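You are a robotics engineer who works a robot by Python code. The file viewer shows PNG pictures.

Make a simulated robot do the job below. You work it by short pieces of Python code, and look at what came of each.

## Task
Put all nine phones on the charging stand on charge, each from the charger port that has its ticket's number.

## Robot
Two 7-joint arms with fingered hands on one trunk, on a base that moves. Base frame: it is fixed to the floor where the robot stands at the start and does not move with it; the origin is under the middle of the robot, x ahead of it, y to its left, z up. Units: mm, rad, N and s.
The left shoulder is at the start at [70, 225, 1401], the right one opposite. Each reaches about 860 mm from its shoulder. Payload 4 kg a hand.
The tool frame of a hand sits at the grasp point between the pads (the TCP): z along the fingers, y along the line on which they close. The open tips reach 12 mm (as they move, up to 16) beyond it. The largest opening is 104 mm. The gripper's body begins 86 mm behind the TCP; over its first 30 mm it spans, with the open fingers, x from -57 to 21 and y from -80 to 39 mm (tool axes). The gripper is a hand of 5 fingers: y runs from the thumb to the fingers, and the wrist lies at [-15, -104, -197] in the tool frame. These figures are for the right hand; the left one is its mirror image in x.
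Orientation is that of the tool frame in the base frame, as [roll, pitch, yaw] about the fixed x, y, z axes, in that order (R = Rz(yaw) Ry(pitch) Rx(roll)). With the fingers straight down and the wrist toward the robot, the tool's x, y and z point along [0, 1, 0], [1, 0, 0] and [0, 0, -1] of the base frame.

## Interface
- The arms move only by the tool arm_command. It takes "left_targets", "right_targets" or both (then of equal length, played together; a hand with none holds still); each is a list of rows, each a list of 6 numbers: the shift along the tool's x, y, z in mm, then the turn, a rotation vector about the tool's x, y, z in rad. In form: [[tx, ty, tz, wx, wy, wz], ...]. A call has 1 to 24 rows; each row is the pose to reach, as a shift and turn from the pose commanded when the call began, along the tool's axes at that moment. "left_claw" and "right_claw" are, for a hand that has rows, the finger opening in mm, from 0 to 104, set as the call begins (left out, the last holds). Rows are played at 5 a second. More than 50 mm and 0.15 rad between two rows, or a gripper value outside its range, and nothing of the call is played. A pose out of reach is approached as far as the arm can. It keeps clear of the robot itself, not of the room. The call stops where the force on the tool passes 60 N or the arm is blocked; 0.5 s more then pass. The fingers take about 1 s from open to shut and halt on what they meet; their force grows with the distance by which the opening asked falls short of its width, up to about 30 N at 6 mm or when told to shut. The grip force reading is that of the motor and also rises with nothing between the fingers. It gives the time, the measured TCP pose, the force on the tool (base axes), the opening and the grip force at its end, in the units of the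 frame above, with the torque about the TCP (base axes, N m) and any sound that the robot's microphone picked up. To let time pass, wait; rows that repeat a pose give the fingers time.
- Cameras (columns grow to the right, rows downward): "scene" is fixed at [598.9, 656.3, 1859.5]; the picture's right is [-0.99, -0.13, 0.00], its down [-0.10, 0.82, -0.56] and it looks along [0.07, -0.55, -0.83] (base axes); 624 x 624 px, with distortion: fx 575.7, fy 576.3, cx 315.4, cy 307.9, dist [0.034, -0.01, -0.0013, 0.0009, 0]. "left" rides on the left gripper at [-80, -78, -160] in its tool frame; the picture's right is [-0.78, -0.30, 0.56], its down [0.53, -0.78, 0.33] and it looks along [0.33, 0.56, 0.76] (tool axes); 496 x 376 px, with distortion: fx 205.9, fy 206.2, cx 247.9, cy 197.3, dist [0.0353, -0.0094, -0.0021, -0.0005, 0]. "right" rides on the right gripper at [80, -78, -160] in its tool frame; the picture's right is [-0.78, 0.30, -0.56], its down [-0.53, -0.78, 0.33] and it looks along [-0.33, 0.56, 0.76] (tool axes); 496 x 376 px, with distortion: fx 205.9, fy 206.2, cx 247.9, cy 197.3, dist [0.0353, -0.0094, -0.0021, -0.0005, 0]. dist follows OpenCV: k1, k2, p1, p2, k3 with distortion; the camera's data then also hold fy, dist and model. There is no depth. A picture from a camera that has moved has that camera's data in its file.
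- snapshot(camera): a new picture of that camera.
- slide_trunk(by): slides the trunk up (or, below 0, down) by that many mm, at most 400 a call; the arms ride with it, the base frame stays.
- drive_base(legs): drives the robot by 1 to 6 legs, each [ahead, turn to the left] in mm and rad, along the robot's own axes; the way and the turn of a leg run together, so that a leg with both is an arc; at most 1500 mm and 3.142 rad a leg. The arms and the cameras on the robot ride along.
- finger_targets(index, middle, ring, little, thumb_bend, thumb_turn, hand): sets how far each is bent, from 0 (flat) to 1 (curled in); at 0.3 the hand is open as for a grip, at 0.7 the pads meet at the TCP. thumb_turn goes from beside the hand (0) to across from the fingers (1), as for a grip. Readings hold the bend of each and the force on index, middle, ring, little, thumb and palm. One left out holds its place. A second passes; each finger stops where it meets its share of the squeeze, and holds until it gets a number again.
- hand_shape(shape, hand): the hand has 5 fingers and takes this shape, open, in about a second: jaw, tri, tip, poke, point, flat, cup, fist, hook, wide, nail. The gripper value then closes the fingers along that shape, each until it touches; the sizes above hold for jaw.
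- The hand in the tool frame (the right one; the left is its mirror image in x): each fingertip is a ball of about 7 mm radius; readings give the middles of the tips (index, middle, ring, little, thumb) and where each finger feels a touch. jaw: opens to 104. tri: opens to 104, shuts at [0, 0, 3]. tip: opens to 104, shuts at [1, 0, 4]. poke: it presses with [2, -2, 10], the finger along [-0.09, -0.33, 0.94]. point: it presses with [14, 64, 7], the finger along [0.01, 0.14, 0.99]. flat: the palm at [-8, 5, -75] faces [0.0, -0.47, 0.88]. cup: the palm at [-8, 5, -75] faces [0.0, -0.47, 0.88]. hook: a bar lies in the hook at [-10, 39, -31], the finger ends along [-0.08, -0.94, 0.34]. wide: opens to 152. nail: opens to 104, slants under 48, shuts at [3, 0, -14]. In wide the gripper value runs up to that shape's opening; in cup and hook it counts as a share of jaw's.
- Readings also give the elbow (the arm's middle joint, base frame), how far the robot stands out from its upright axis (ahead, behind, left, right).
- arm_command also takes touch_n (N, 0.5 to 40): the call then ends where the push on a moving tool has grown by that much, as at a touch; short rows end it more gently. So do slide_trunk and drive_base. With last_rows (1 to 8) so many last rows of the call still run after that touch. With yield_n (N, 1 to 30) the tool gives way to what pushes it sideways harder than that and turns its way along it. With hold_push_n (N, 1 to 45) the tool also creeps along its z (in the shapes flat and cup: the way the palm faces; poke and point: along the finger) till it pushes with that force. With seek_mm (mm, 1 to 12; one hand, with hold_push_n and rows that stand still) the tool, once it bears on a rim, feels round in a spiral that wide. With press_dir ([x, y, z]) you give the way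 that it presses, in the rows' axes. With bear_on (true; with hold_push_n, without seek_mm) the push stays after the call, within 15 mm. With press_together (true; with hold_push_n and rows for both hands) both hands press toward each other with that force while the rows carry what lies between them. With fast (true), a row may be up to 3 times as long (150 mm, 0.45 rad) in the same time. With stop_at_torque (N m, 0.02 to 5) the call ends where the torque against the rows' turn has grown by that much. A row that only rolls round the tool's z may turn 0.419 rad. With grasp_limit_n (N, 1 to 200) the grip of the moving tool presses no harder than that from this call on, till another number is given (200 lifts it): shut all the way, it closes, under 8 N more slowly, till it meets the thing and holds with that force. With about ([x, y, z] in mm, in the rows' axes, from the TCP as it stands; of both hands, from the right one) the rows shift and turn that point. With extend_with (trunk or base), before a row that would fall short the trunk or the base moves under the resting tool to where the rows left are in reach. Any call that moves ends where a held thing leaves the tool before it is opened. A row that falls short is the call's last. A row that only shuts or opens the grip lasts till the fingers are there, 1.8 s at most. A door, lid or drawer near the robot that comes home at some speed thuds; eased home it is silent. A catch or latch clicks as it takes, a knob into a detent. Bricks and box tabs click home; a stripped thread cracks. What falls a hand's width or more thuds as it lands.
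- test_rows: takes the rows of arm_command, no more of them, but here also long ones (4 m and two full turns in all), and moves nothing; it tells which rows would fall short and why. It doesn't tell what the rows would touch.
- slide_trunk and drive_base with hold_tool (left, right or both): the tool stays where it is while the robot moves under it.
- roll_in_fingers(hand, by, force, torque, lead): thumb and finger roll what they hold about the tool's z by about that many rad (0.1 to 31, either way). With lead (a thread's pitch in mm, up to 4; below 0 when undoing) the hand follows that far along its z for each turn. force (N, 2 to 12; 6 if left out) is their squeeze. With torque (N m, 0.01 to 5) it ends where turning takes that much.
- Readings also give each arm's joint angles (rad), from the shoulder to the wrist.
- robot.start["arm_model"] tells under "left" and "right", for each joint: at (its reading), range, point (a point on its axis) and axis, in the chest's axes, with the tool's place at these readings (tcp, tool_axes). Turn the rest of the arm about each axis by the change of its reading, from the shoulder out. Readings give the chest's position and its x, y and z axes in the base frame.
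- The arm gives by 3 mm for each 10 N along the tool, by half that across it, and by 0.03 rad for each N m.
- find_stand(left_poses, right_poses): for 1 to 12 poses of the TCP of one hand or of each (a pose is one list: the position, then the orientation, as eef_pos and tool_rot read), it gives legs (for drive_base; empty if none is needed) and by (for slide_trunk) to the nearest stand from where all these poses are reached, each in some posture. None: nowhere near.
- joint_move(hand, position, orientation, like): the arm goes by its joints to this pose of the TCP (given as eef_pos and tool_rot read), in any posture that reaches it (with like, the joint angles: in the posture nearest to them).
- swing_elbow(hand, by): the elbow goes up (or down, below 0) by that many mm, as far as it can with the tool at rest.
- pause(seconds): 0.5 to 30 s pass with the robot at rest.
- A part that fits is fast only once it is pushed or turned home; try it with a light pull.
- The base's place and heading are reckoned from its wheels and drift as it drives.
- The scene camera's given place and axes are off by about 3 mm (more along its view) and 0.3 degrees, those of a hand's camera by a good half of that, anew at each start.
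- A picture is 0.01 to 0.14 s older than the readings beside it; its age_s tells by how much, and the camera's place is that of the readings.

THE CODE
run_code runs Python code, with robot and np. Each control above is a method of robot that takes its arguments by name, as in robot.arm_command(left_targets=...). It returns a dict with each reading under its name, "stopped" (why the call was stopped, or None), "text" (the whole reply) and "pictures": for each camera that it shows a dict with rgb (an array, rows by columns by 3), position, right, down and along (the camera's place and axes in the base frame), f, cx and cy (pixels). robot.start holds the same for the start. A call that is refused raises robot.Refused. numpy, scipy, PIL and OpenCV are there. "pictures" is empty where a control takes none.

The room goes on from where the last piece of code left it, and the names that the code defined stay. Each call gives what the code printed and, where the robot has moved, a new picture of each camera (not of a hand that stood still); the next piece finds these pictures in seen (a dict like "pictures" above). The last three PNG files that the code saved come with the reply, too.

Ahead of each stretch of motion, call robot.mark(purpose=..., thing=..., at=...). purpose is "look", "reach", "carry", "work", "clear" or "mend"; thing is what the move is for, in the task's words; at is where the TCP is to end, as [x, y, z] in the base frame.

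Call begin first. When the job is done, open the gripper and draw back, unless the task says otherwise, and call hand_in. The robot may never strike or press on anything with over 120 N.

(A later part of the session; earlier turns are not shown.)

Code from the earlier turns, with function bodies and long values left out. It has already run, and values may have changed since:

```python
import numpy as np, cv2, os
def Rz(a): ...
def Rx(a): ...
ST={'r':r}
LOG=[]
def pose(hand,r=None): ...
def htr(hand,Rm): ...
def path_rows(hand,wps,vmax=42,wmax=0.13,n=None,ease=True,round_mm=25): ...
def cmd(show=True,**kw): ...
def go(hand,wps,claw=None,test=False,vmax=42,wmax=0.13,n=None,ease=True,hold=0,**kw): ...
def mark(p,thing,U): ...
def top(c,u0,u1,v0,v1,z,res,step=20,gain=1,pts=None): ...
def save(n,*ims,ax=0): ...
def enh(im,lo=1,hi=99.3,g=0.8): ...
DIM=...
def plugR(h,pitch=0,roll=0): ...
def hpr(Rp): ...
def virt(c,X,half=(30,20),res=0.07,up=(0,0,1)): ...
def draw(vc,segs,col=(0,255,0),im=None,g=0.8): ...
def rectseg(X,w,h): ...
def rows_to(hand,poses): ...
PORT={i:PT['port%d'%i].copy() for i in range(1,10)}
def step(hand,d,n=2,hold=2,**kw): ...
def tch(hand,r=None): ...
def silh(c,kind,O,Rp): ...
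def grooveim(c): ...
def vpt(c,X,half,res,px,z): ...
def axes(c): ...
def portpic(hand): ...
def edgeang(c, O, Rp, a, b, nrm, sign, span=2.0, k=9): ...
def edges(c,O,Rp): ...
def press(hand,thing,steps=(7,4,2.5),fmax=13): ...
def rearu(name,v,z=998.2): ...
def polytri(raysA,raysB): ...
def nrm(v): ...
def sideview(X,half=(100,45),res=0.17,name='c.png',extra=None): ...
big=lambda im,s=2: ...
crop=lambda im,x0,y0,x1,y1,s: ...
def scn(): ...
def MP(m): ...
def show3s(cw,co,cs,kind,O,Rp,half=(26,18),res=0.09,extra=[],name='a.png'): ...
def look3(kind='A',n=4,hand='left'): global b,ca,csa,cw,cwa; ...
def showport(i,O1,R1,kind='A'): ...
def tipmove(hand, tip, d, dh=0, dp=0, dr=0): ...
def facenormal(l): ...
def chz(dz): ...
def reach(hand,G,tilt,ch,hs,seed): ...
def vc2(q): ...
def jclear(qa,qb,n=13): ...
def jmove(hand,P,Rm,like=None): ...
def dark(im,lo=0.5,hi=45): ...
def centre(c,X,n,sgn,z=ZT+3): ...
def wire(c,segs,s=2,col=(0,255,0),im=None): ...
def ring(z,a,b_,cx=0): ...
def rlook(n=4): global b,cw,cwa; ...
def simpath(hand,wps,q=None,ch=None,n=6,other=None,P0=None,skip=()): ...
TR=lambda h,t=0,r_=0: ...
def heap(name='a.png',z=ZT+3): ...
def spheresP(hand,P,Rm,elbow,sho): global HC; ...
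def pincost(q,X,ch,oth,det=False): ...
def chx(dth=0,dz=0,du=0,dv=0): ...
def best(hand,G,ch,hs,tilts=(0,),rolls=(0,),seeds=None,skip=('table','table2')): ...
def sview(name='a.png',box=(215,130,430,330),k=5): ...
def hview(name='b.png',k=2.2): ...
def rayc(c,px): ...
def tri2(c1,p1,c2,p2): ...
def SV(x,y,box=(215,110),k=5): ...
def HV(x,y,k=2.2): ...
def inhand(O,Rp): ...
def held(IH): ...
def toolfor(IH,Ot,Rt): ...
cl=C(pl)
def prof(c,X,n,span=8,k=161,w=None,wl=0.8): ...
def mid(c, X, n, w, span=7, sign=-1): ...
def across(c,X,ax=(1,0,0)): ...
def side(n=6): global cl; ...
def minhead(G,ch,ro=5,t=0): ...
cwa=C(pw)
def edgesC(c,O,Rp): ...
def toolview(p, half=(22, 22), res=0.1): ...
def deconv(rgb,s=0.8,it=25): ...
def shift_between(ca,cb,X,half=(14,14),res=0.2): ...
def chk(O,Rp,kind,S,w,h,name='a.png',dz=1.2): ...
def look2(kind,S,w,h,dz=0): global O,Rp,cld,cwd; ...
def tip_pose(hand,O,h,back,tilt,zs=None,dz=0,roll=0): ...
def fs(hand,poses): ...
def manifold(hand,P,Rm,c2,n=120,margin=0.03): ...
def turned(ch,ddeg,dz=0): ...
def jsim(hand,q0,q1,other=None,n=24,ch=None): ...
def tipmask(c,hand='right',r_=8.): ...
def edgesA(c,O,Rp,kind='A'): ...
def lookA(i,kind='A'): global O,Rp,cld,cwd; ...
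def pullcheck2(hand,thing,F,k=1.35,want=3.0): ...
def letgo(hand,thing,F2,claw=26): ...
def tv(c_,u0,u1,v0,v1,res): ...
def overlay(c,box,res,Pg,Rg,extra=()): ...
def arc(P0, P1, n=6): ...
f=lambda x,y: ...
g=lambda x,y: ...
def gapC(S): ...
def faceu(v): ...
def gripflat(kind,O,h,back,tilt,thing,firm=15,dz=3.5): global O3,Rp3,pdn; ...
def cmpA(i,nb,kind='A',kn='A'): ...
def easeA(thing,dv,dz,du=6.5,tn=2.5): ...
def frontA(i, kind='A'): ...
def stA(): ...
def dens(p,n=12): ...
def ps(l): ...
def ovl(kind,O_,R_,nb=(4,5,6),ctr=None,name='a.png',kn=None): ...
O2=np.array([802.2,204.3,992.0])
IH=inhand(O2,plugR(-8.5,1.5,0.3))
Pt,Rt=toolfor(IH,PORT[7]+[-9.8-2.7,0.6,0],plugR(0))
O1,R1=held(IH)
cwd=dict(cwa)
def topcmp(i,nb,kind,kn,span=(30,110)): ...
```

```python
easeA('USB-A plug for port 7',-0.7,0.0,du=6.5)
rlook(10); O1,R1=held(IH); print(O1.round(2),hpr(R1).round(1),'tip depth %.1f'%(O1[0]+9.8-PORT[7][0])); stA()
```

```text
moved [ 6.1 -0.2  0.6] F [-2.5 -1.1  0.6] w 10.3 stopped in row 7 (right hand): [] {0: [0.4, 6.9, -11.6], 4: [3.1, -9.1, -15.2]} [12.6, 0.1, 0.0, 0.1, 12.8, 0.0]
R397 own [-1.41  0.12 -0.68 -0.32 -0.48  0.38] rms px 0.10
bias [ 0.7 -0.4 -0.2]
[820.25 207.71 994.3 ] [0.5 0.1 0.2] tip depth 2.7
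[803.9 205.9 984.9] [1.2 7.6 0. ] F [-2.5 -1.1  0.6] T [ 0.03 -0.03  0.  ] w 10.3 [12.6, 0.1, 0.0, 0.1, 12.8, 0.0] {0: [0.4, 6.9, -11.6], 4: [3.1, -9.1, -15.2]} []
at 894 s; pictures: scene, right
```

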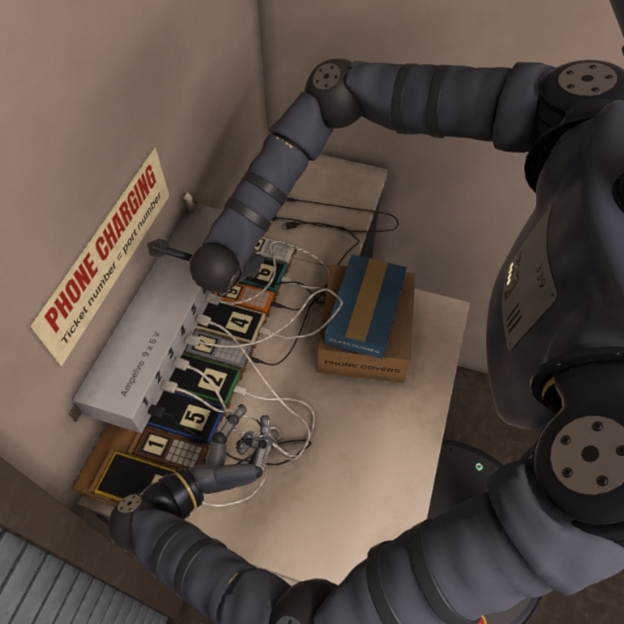

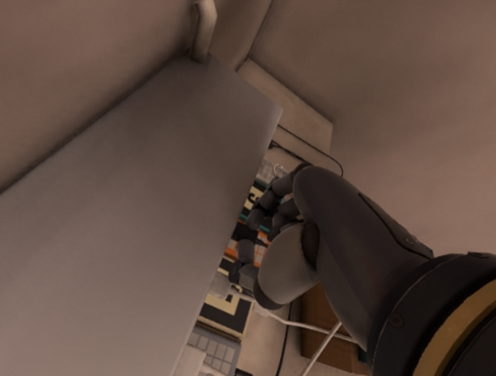

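```python
rlook(10); topcmp(7,(5,6),'K',{}); print(frontA(7,'K'),frontA(6))
```

```text
R398 own [-1.42  0.09 -0.75 -0.32 -0.47  0.4 ] rms px 0.12
bias [ 0.7 -0.4 -0.3]
796.75 799.12
at 894 s; pictures: c.png
```

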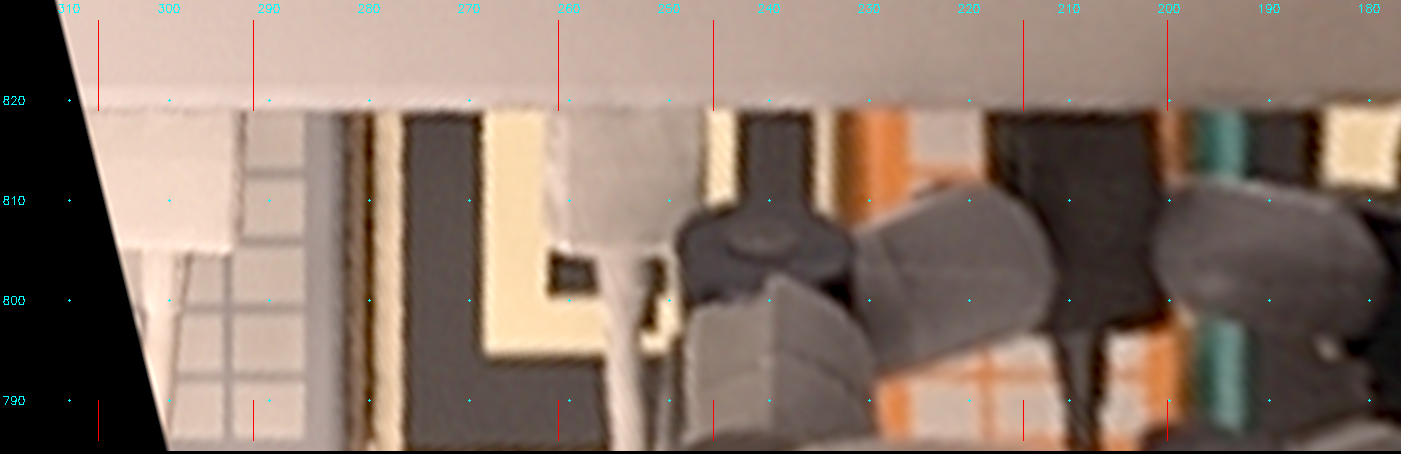

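```python
mark('work','press home USB-A plug for port 7',pose('right')[0]+[8,0,0])
r,F,heard=step('right',[4,0.4,0],n=3,grasp_limit_n=20,right_claw=0.); stA()
if not heard and F[0]>-12:
    for d in (3,2.5,2):
        r,F,heard=step('right',[d,0.2,0],n=2); stA()
        if heard or F[0]<-13 or abs(F[1])>3 or abs(F[2])>3: break
rlook(10); topcmp(7,(5,6),'K',{}); print(frontA(7,'K'))
```

```text
P [804.1 204.9 984.2] F [-5.4 -2.9  0.4] w 9.7 ff 18.5 touch [3.0, 7.5, -12.2] [2.6, -8.5, -15.3] [] None
[804.1 204.9 984.2] [ 1.1  7.4 -0. ] F [-5.4 -2.9  0.4] T [-0.01 -0.05 -0.05] w 9.7 [18.5, 0.0, 0.1, 0.1, 16.6, 0.1] {0: [3.0, 7.5, -12.2], 4: [2.6, -8.5, -15.3]} []
 P [806.2 204.1 985.8] F [-8.2 -3.3  0.9] w 9.6 ff 18.6 touch [3.5, 7.9, -12.0] [1.6, -8.6, -15.3] [] None
[806.2 204.1 985.8] [ 1.1  7.4 -0. ] F [-8.2 -3.3  0.9] T [ 0.01 -0.09 -0.04] w 9.6 [18.6, 0.1, 0.0, 0.1, 16.3, 0.0] {0: [3.5, 7.9, -12.0], 4: [1.6, -8.6, -15.3]} []
R399 own [-1.63 -0.21 -1.57  0.08 -0.47  0.3 ] rms px 0.07
bias [-0.9 -0.7 -0.6]
799.12
at 896 s; pictures: scene, right, c.png
```

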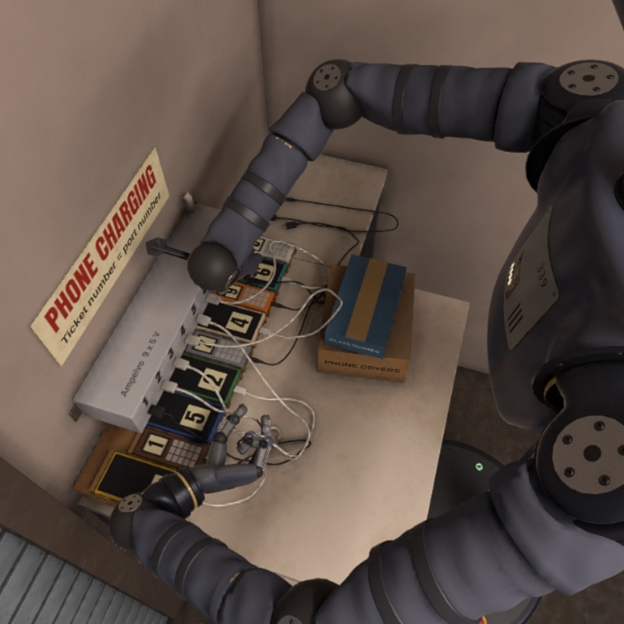

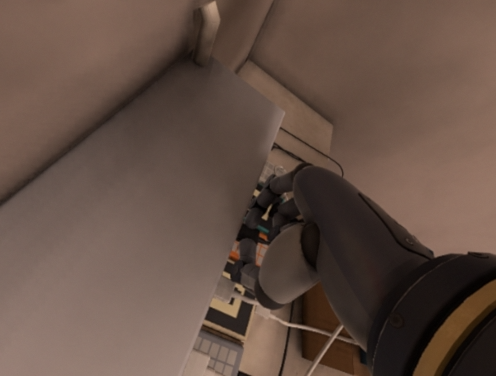

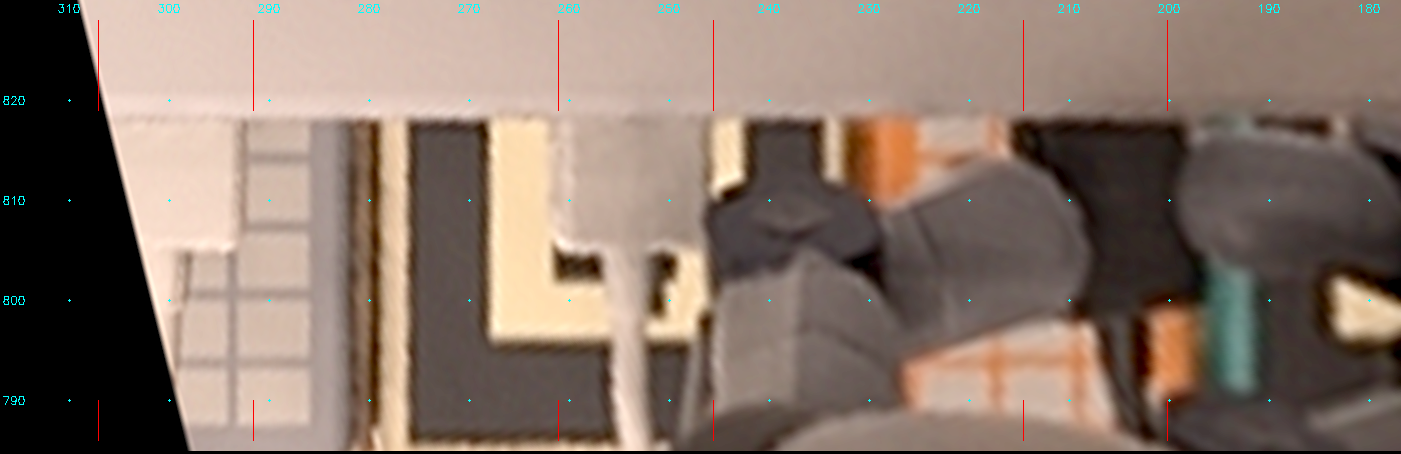

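```python
print(ST['r']['right_fingertips'][0],ST['r']['right_fingertips'][4])
for l in LOG[-4:]: print(l['right_fingertips'][0],l['right_fingertips'][4])
rlook(20); side(40)
h=9; tip=np.array([831.2,208.0,994.2]); O1=tip-Rz(h)[:,0]*9.8
ovl('K',O1,plugR(h),ctr=O1+[-4,0,5])
```

```text
[5.1, 11.6, -12.7] [1.8, -13.1, -15.0]
[3.6, 11.7, -12.8] [3.4, -14.1, -14.8]
[2.9, 12.1, -14.0] [3.4, -14.1, -14.8]
[5.1, 11.6, -12.7] [1.8, -13.1, -15.0]
[5.1, 11.6, -12.7] [1.8, -13.1, -15.0]
R400 own [-1.63 -0.2  -1.55  0.05 -0.46  0.33] rms px 0.07
bias [-0.9 -0.7 -0.6]
at 896 s; pictures: a.png
```

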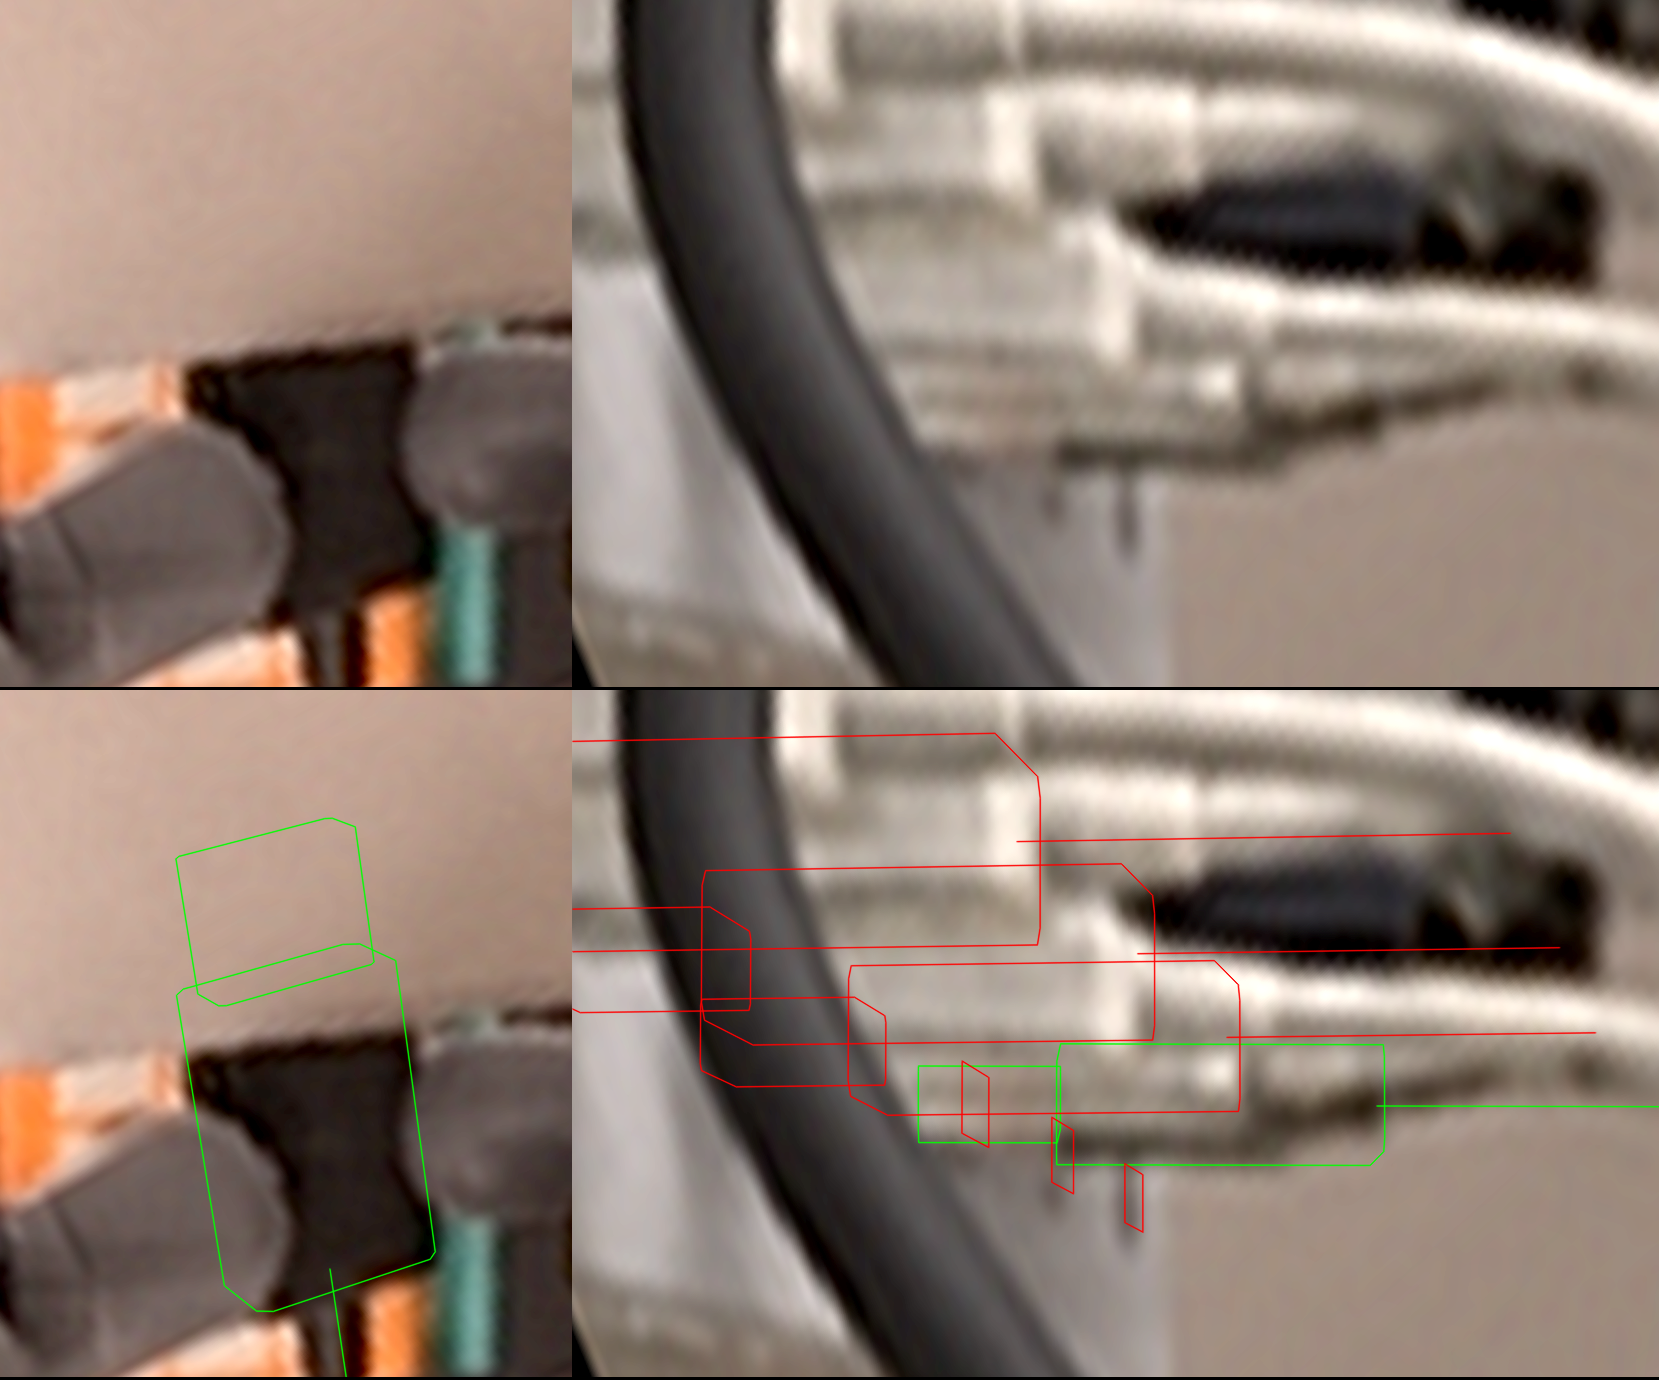

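```python
P,Rm=pose('right'); G=P+Rm@np.array([2.5,0,-13.]); R2=Rz(-4)@Rm; P2=G+[0,3.3,-1.7]-R2@np.array([2.5,0,-13.])
mark('work','press home USB-A plug for port 7',P2+[6,0,0])
rows=path_rows('right',[(P2,R2)],n=3,ease=False); r=cmd(right_targets=rows+[rows[-1]]*2,show=False); F,heard=stA(); print(r['right_fingertips'][0],r['right_fingertips'][4])
rlook(12); side(30); topcmp(7,(5,6),'K',{}); print(frontA(7,'K'))
h=1; tip=np.array([832,208.0,994.2]); O1=tip-Rz(h)[:,0]*9.8
ovl('K',O1,plugR(h),ctr=O1+[-4,0,5])
```

```text
[805.1 207.5 984.7] [-2.9  7.6  0.2] F [-9.3 -4.4  2.5] T [ 0.07 -0.16  0.07] w 9.2 [22.4, 0.0, 0.0, 0.0, 21.4, 0.0] {0: [1.8, 7.7, -10.6], 4: [2.1, -7.6, -13.7]} []
[3.7, 12.1, -13.4] [3.1, -12.7, -14.9]
R401 own [-1.7   0.61 -0.82 -0.62 -0.49  0.41] rms px 0.08
bias [-1.7 -0.7  0.7]
791.5
at 898 s; pictures: scene, right, c.png, a.png
```

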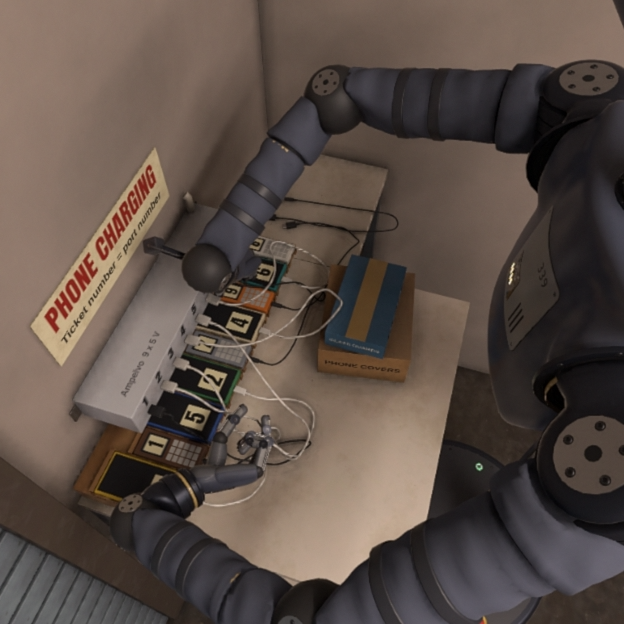

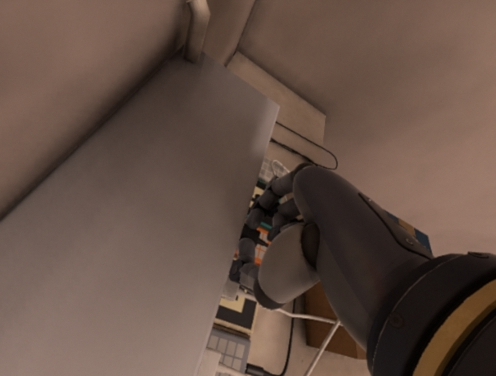

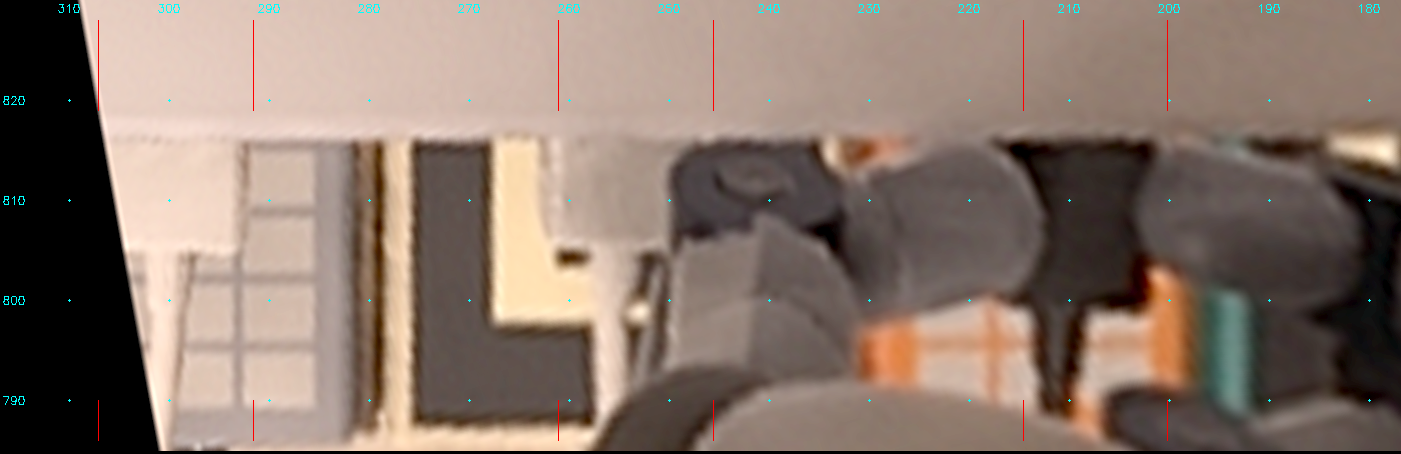

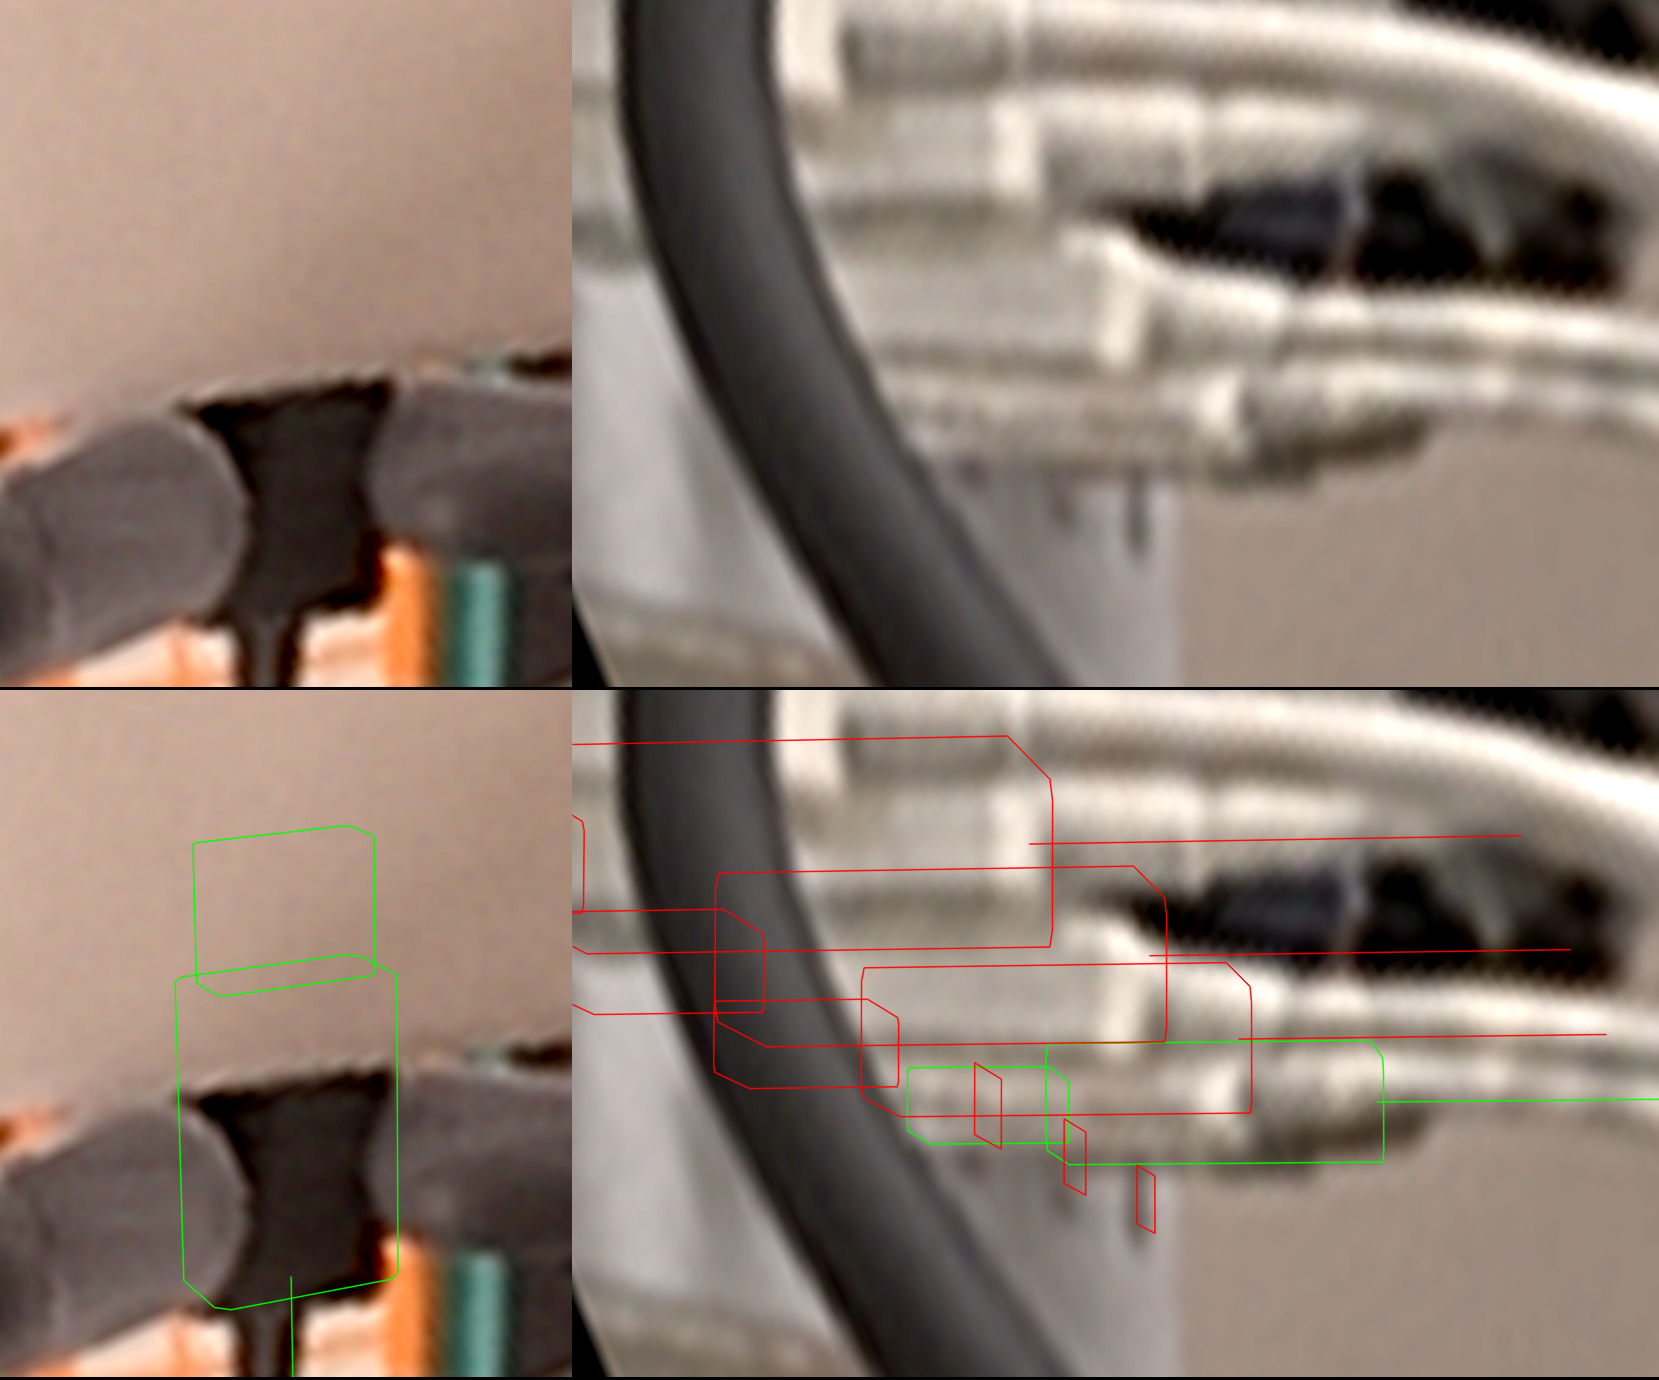

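```python
P,Rm=pose('right'); G=P+Rm@np.array([2.5,0,-13.]); R2=Rz(2.5)@Rm; P2=G+[3,-1.3,0.3]-R2@np.array([2.5,0,-13.])
rows=path_rows('right',[(P2,R2)],n=3,ease=False); r=cmd(right_targets=rows+[rows[-1]]*2,show=False); F,heard=stA(); print(r['right_fingertips'][0],r['right_fingertips'][4])
if not heard and F[0]>-12.5 and abs(F[1])<3.5:
    r,F,heard=step('right',[2.5,0,0],n=2); stA()
rlook(12); side(30); topcmp(7,(5,6),'K',{})
h=0; tip=np.array([835,208.0,994.2]); O1=tip-Rz(h)[:,0]*9.8
ovl('K',O1,plugR(h),ctr=O1+[-7,0,5])
```

```text
[805.6 207.3 984.6] [-0.6  8.  -0.2] F [-11.6  -2.7   2.6] T [ 0.05 -0.19 -0.04] w 9.2 [21.2, 0.0, 0.1, 0.0, 19.8, 0.0] {0: [1.6, 7.6, -12.4], 4: [2.7, -8.4, -14.1]} []
[3.0, 12.5, -13.8] [3.1, -12.7, -14.9]
 P [808.2 207.3 984.7] F [-14.9  -1.6   1.8] w 9.2 ff 21.4 touch [2.5, 8.5, -11.9] [3.7, -7.7, -13.7] [] None
[808.2 207.3 984.7] [-0.6  7.8 -0.1] F [-14.9  -1.6   1.8] T [ 0.04 -0.17  0.05] w 9.2 [21.4, 0.1, 0.0, 0.0, 20.8, 0.0] {0: [2.5, 8.5, -11.9], 4: [3.7, -7.7, -13.7]} []
R402 own [-0.91 -0.09  0.03  0.07 -0.43  0.24] rms px 0.03
bias [-0.3 -0.3  0.9]
at 900 s; pictures: scene, c.png, a.png
```

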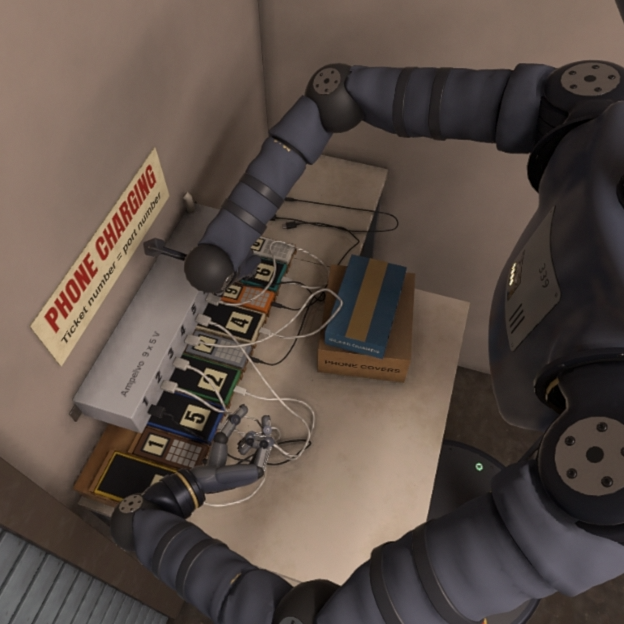

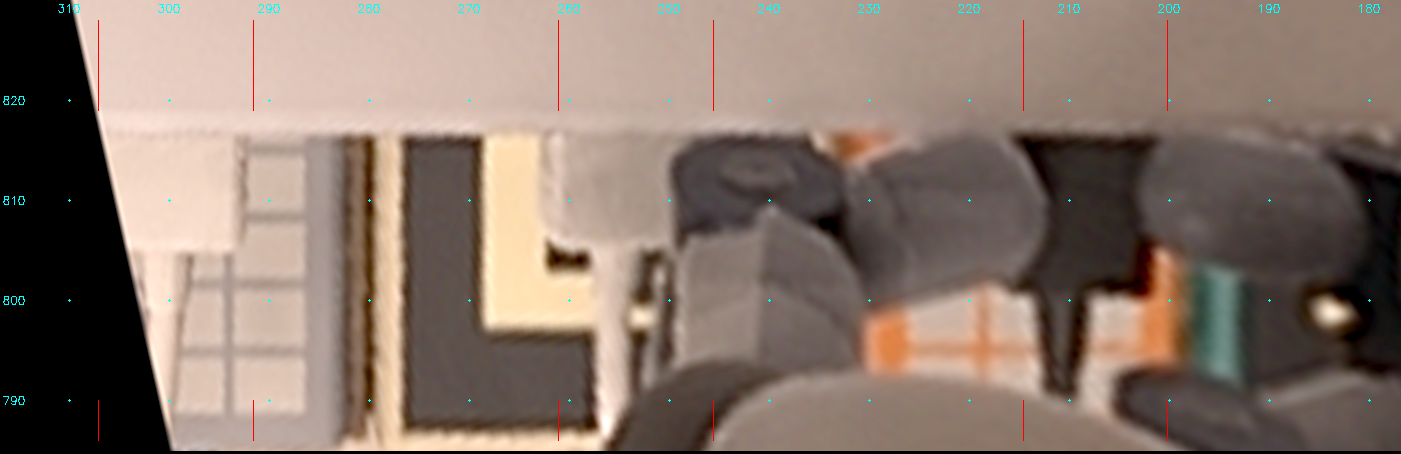

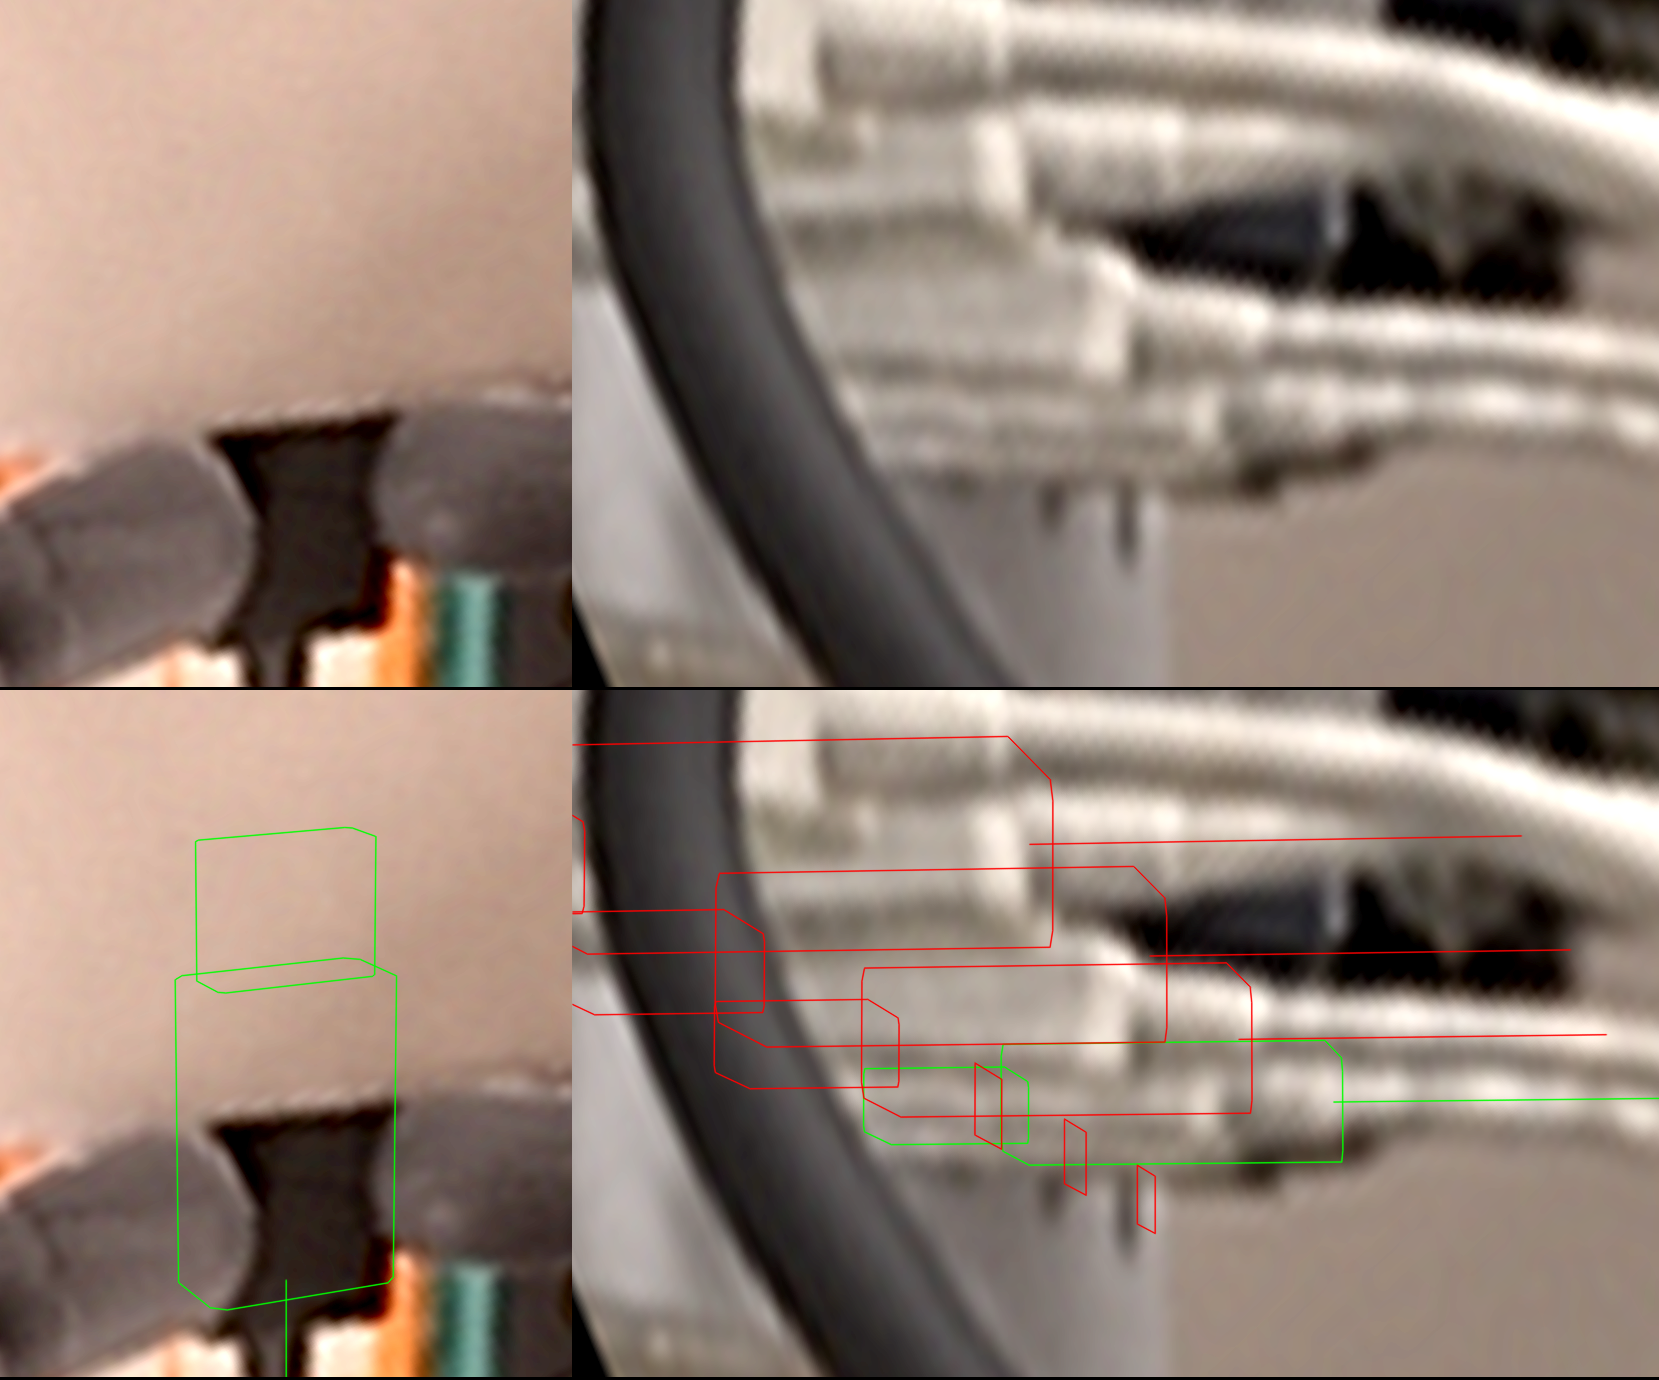

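```python
P,Rm=pose('right'); g=np.array([2.5,0,-11.]); G=P+Rm@g; R2=Rx(-2.5)@Rz(0.7)@Rm
pl=[(G+[-2,-0.5,0]-(Rx(-1.2)@Rm)@g,Rx(-1.2)@Rm),(G+[-3,-1.1,0.3]-R2@g,R2),(G+[-1.5,-1.1,0.3]-R2@g,R2),(G+[0.3,-1.1,0.3]-R2@g,R2)]
rows=rows_to('right',pl); r=cmd(right_targets=rows+[rows[-1]]*2,show=False); F,heard=stA(); print(r['right_fingertips'][0],r['right_fingertips'][4])
rlook(12); side(30); topcmp(7,(5,6),'K',{})
h=0; tip=np.array([835,208.0,994.2]); O1=tip-Rz(h)[:,0]*9.8
ovl('K',O1,plugR(h),ctr=O1+[-7,0,5])
```

```text
[810.3 205.1 985.8] [ 0.1  7.6 -2.1] F [-12.1  -1.1   2.2] T [ 0.06 -0.15  0.11] w 9.3 [20.0, 0.1, 0.0, 0.0, 21.4, 0.0] {0: [1.5, 7.9, -12.5], 4: [2.7, -8.4, -13.6]} []
[3.0, 12.5, -13.8] [3.1, -12.7, -14.9]
R403 own [-1.96  0.07 -1.92 -0.09 -0.38  0.43] rms px 0.12
bias [-1.4 -1.5 -0.3]
at 901 s; pictures: scene, c.png, a.png
```

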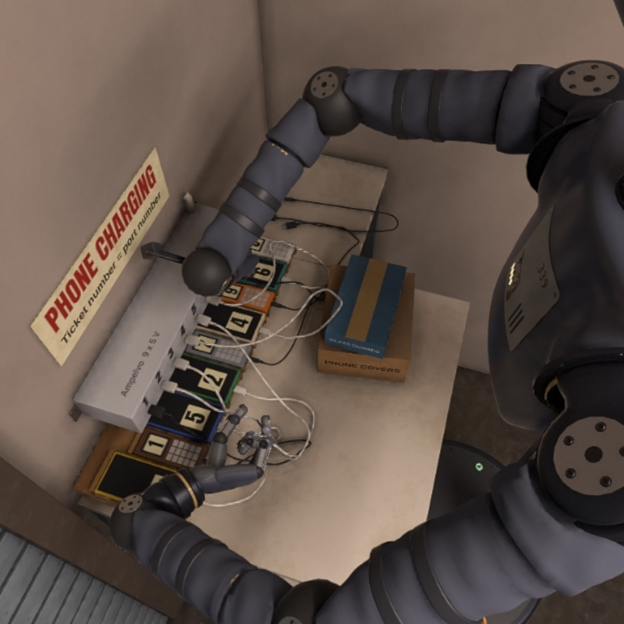

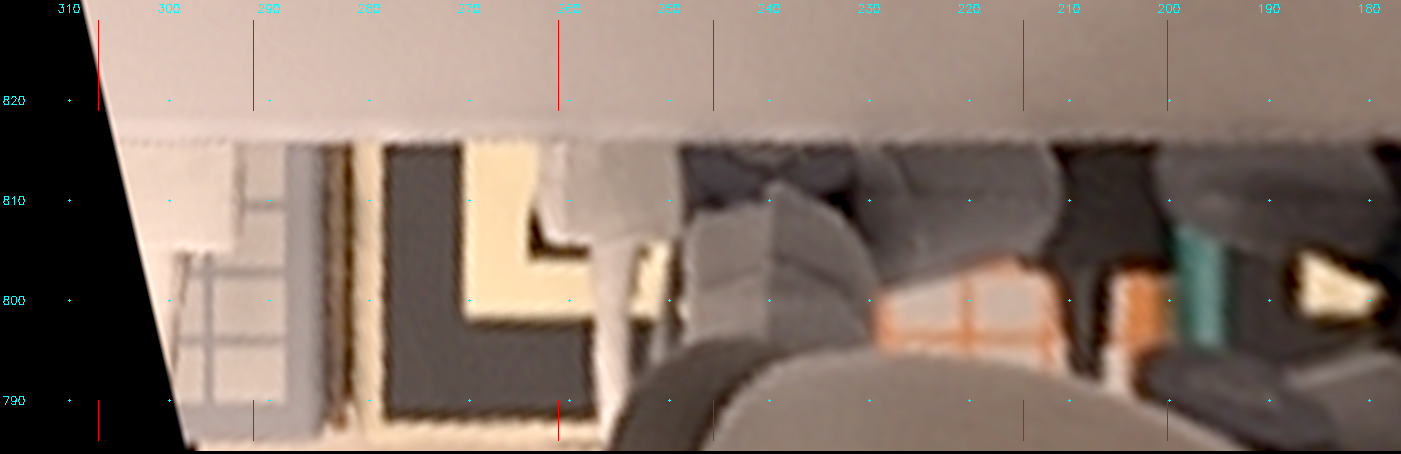

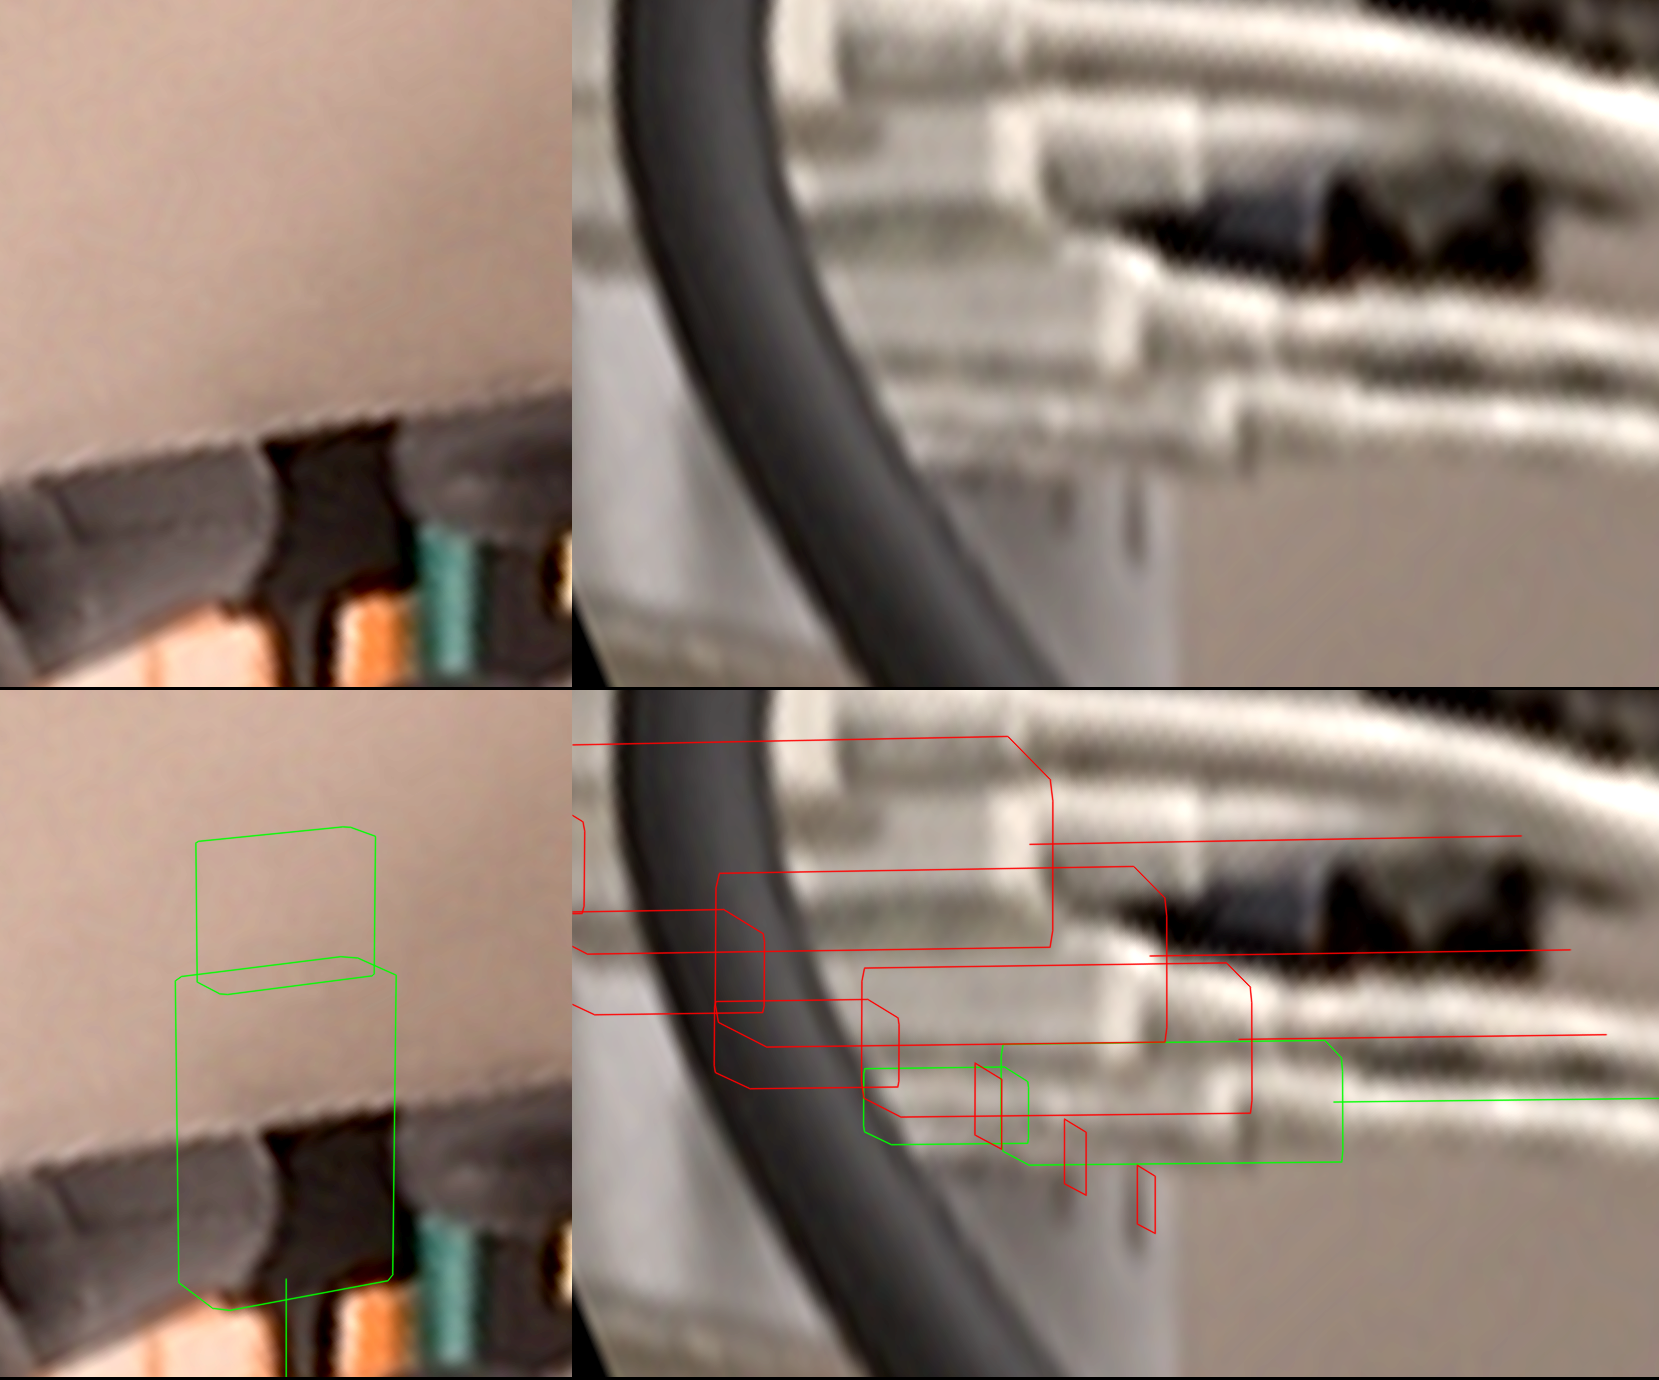

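```python
r,F,heard=step('right',[2,0,0],n=2); stA()
if not heard and F[0]>-14.5:
    r,F,heard=step('right',[1.5,0,0],n=2); stA()
rlook(12); topcmp(7,(5,6),'K',{})
```

```text
P [812.8 204.8 985.2] F [-11.8  -1.7   2.3] w 9.3 ff 20.2 touch [2.0, 8.5, -13.2] [2.5, -7.7, -14.2] ['heard: snap'] None
[812.8 204.8 985.2] [ 0.2  7.6 -2. ] F [-11.8  -1.7   2.3] T [ 0.06 -0.17  0.1 ] w 9.3 [20.2, 0.0, 0.0, 0.0, 20.7, 0.0] {0: [2.0, 8.5, -13.2], 4: [2.5, -7.7, -14.2]} ['heard: snap']
R404 own [-1.84  0.4  -1.24 -0.38 -0.11  0.91] rms px 0.23
bias [-0.2 -1.5 -0.4]
at 902 s; pictures: scene, c.png
```

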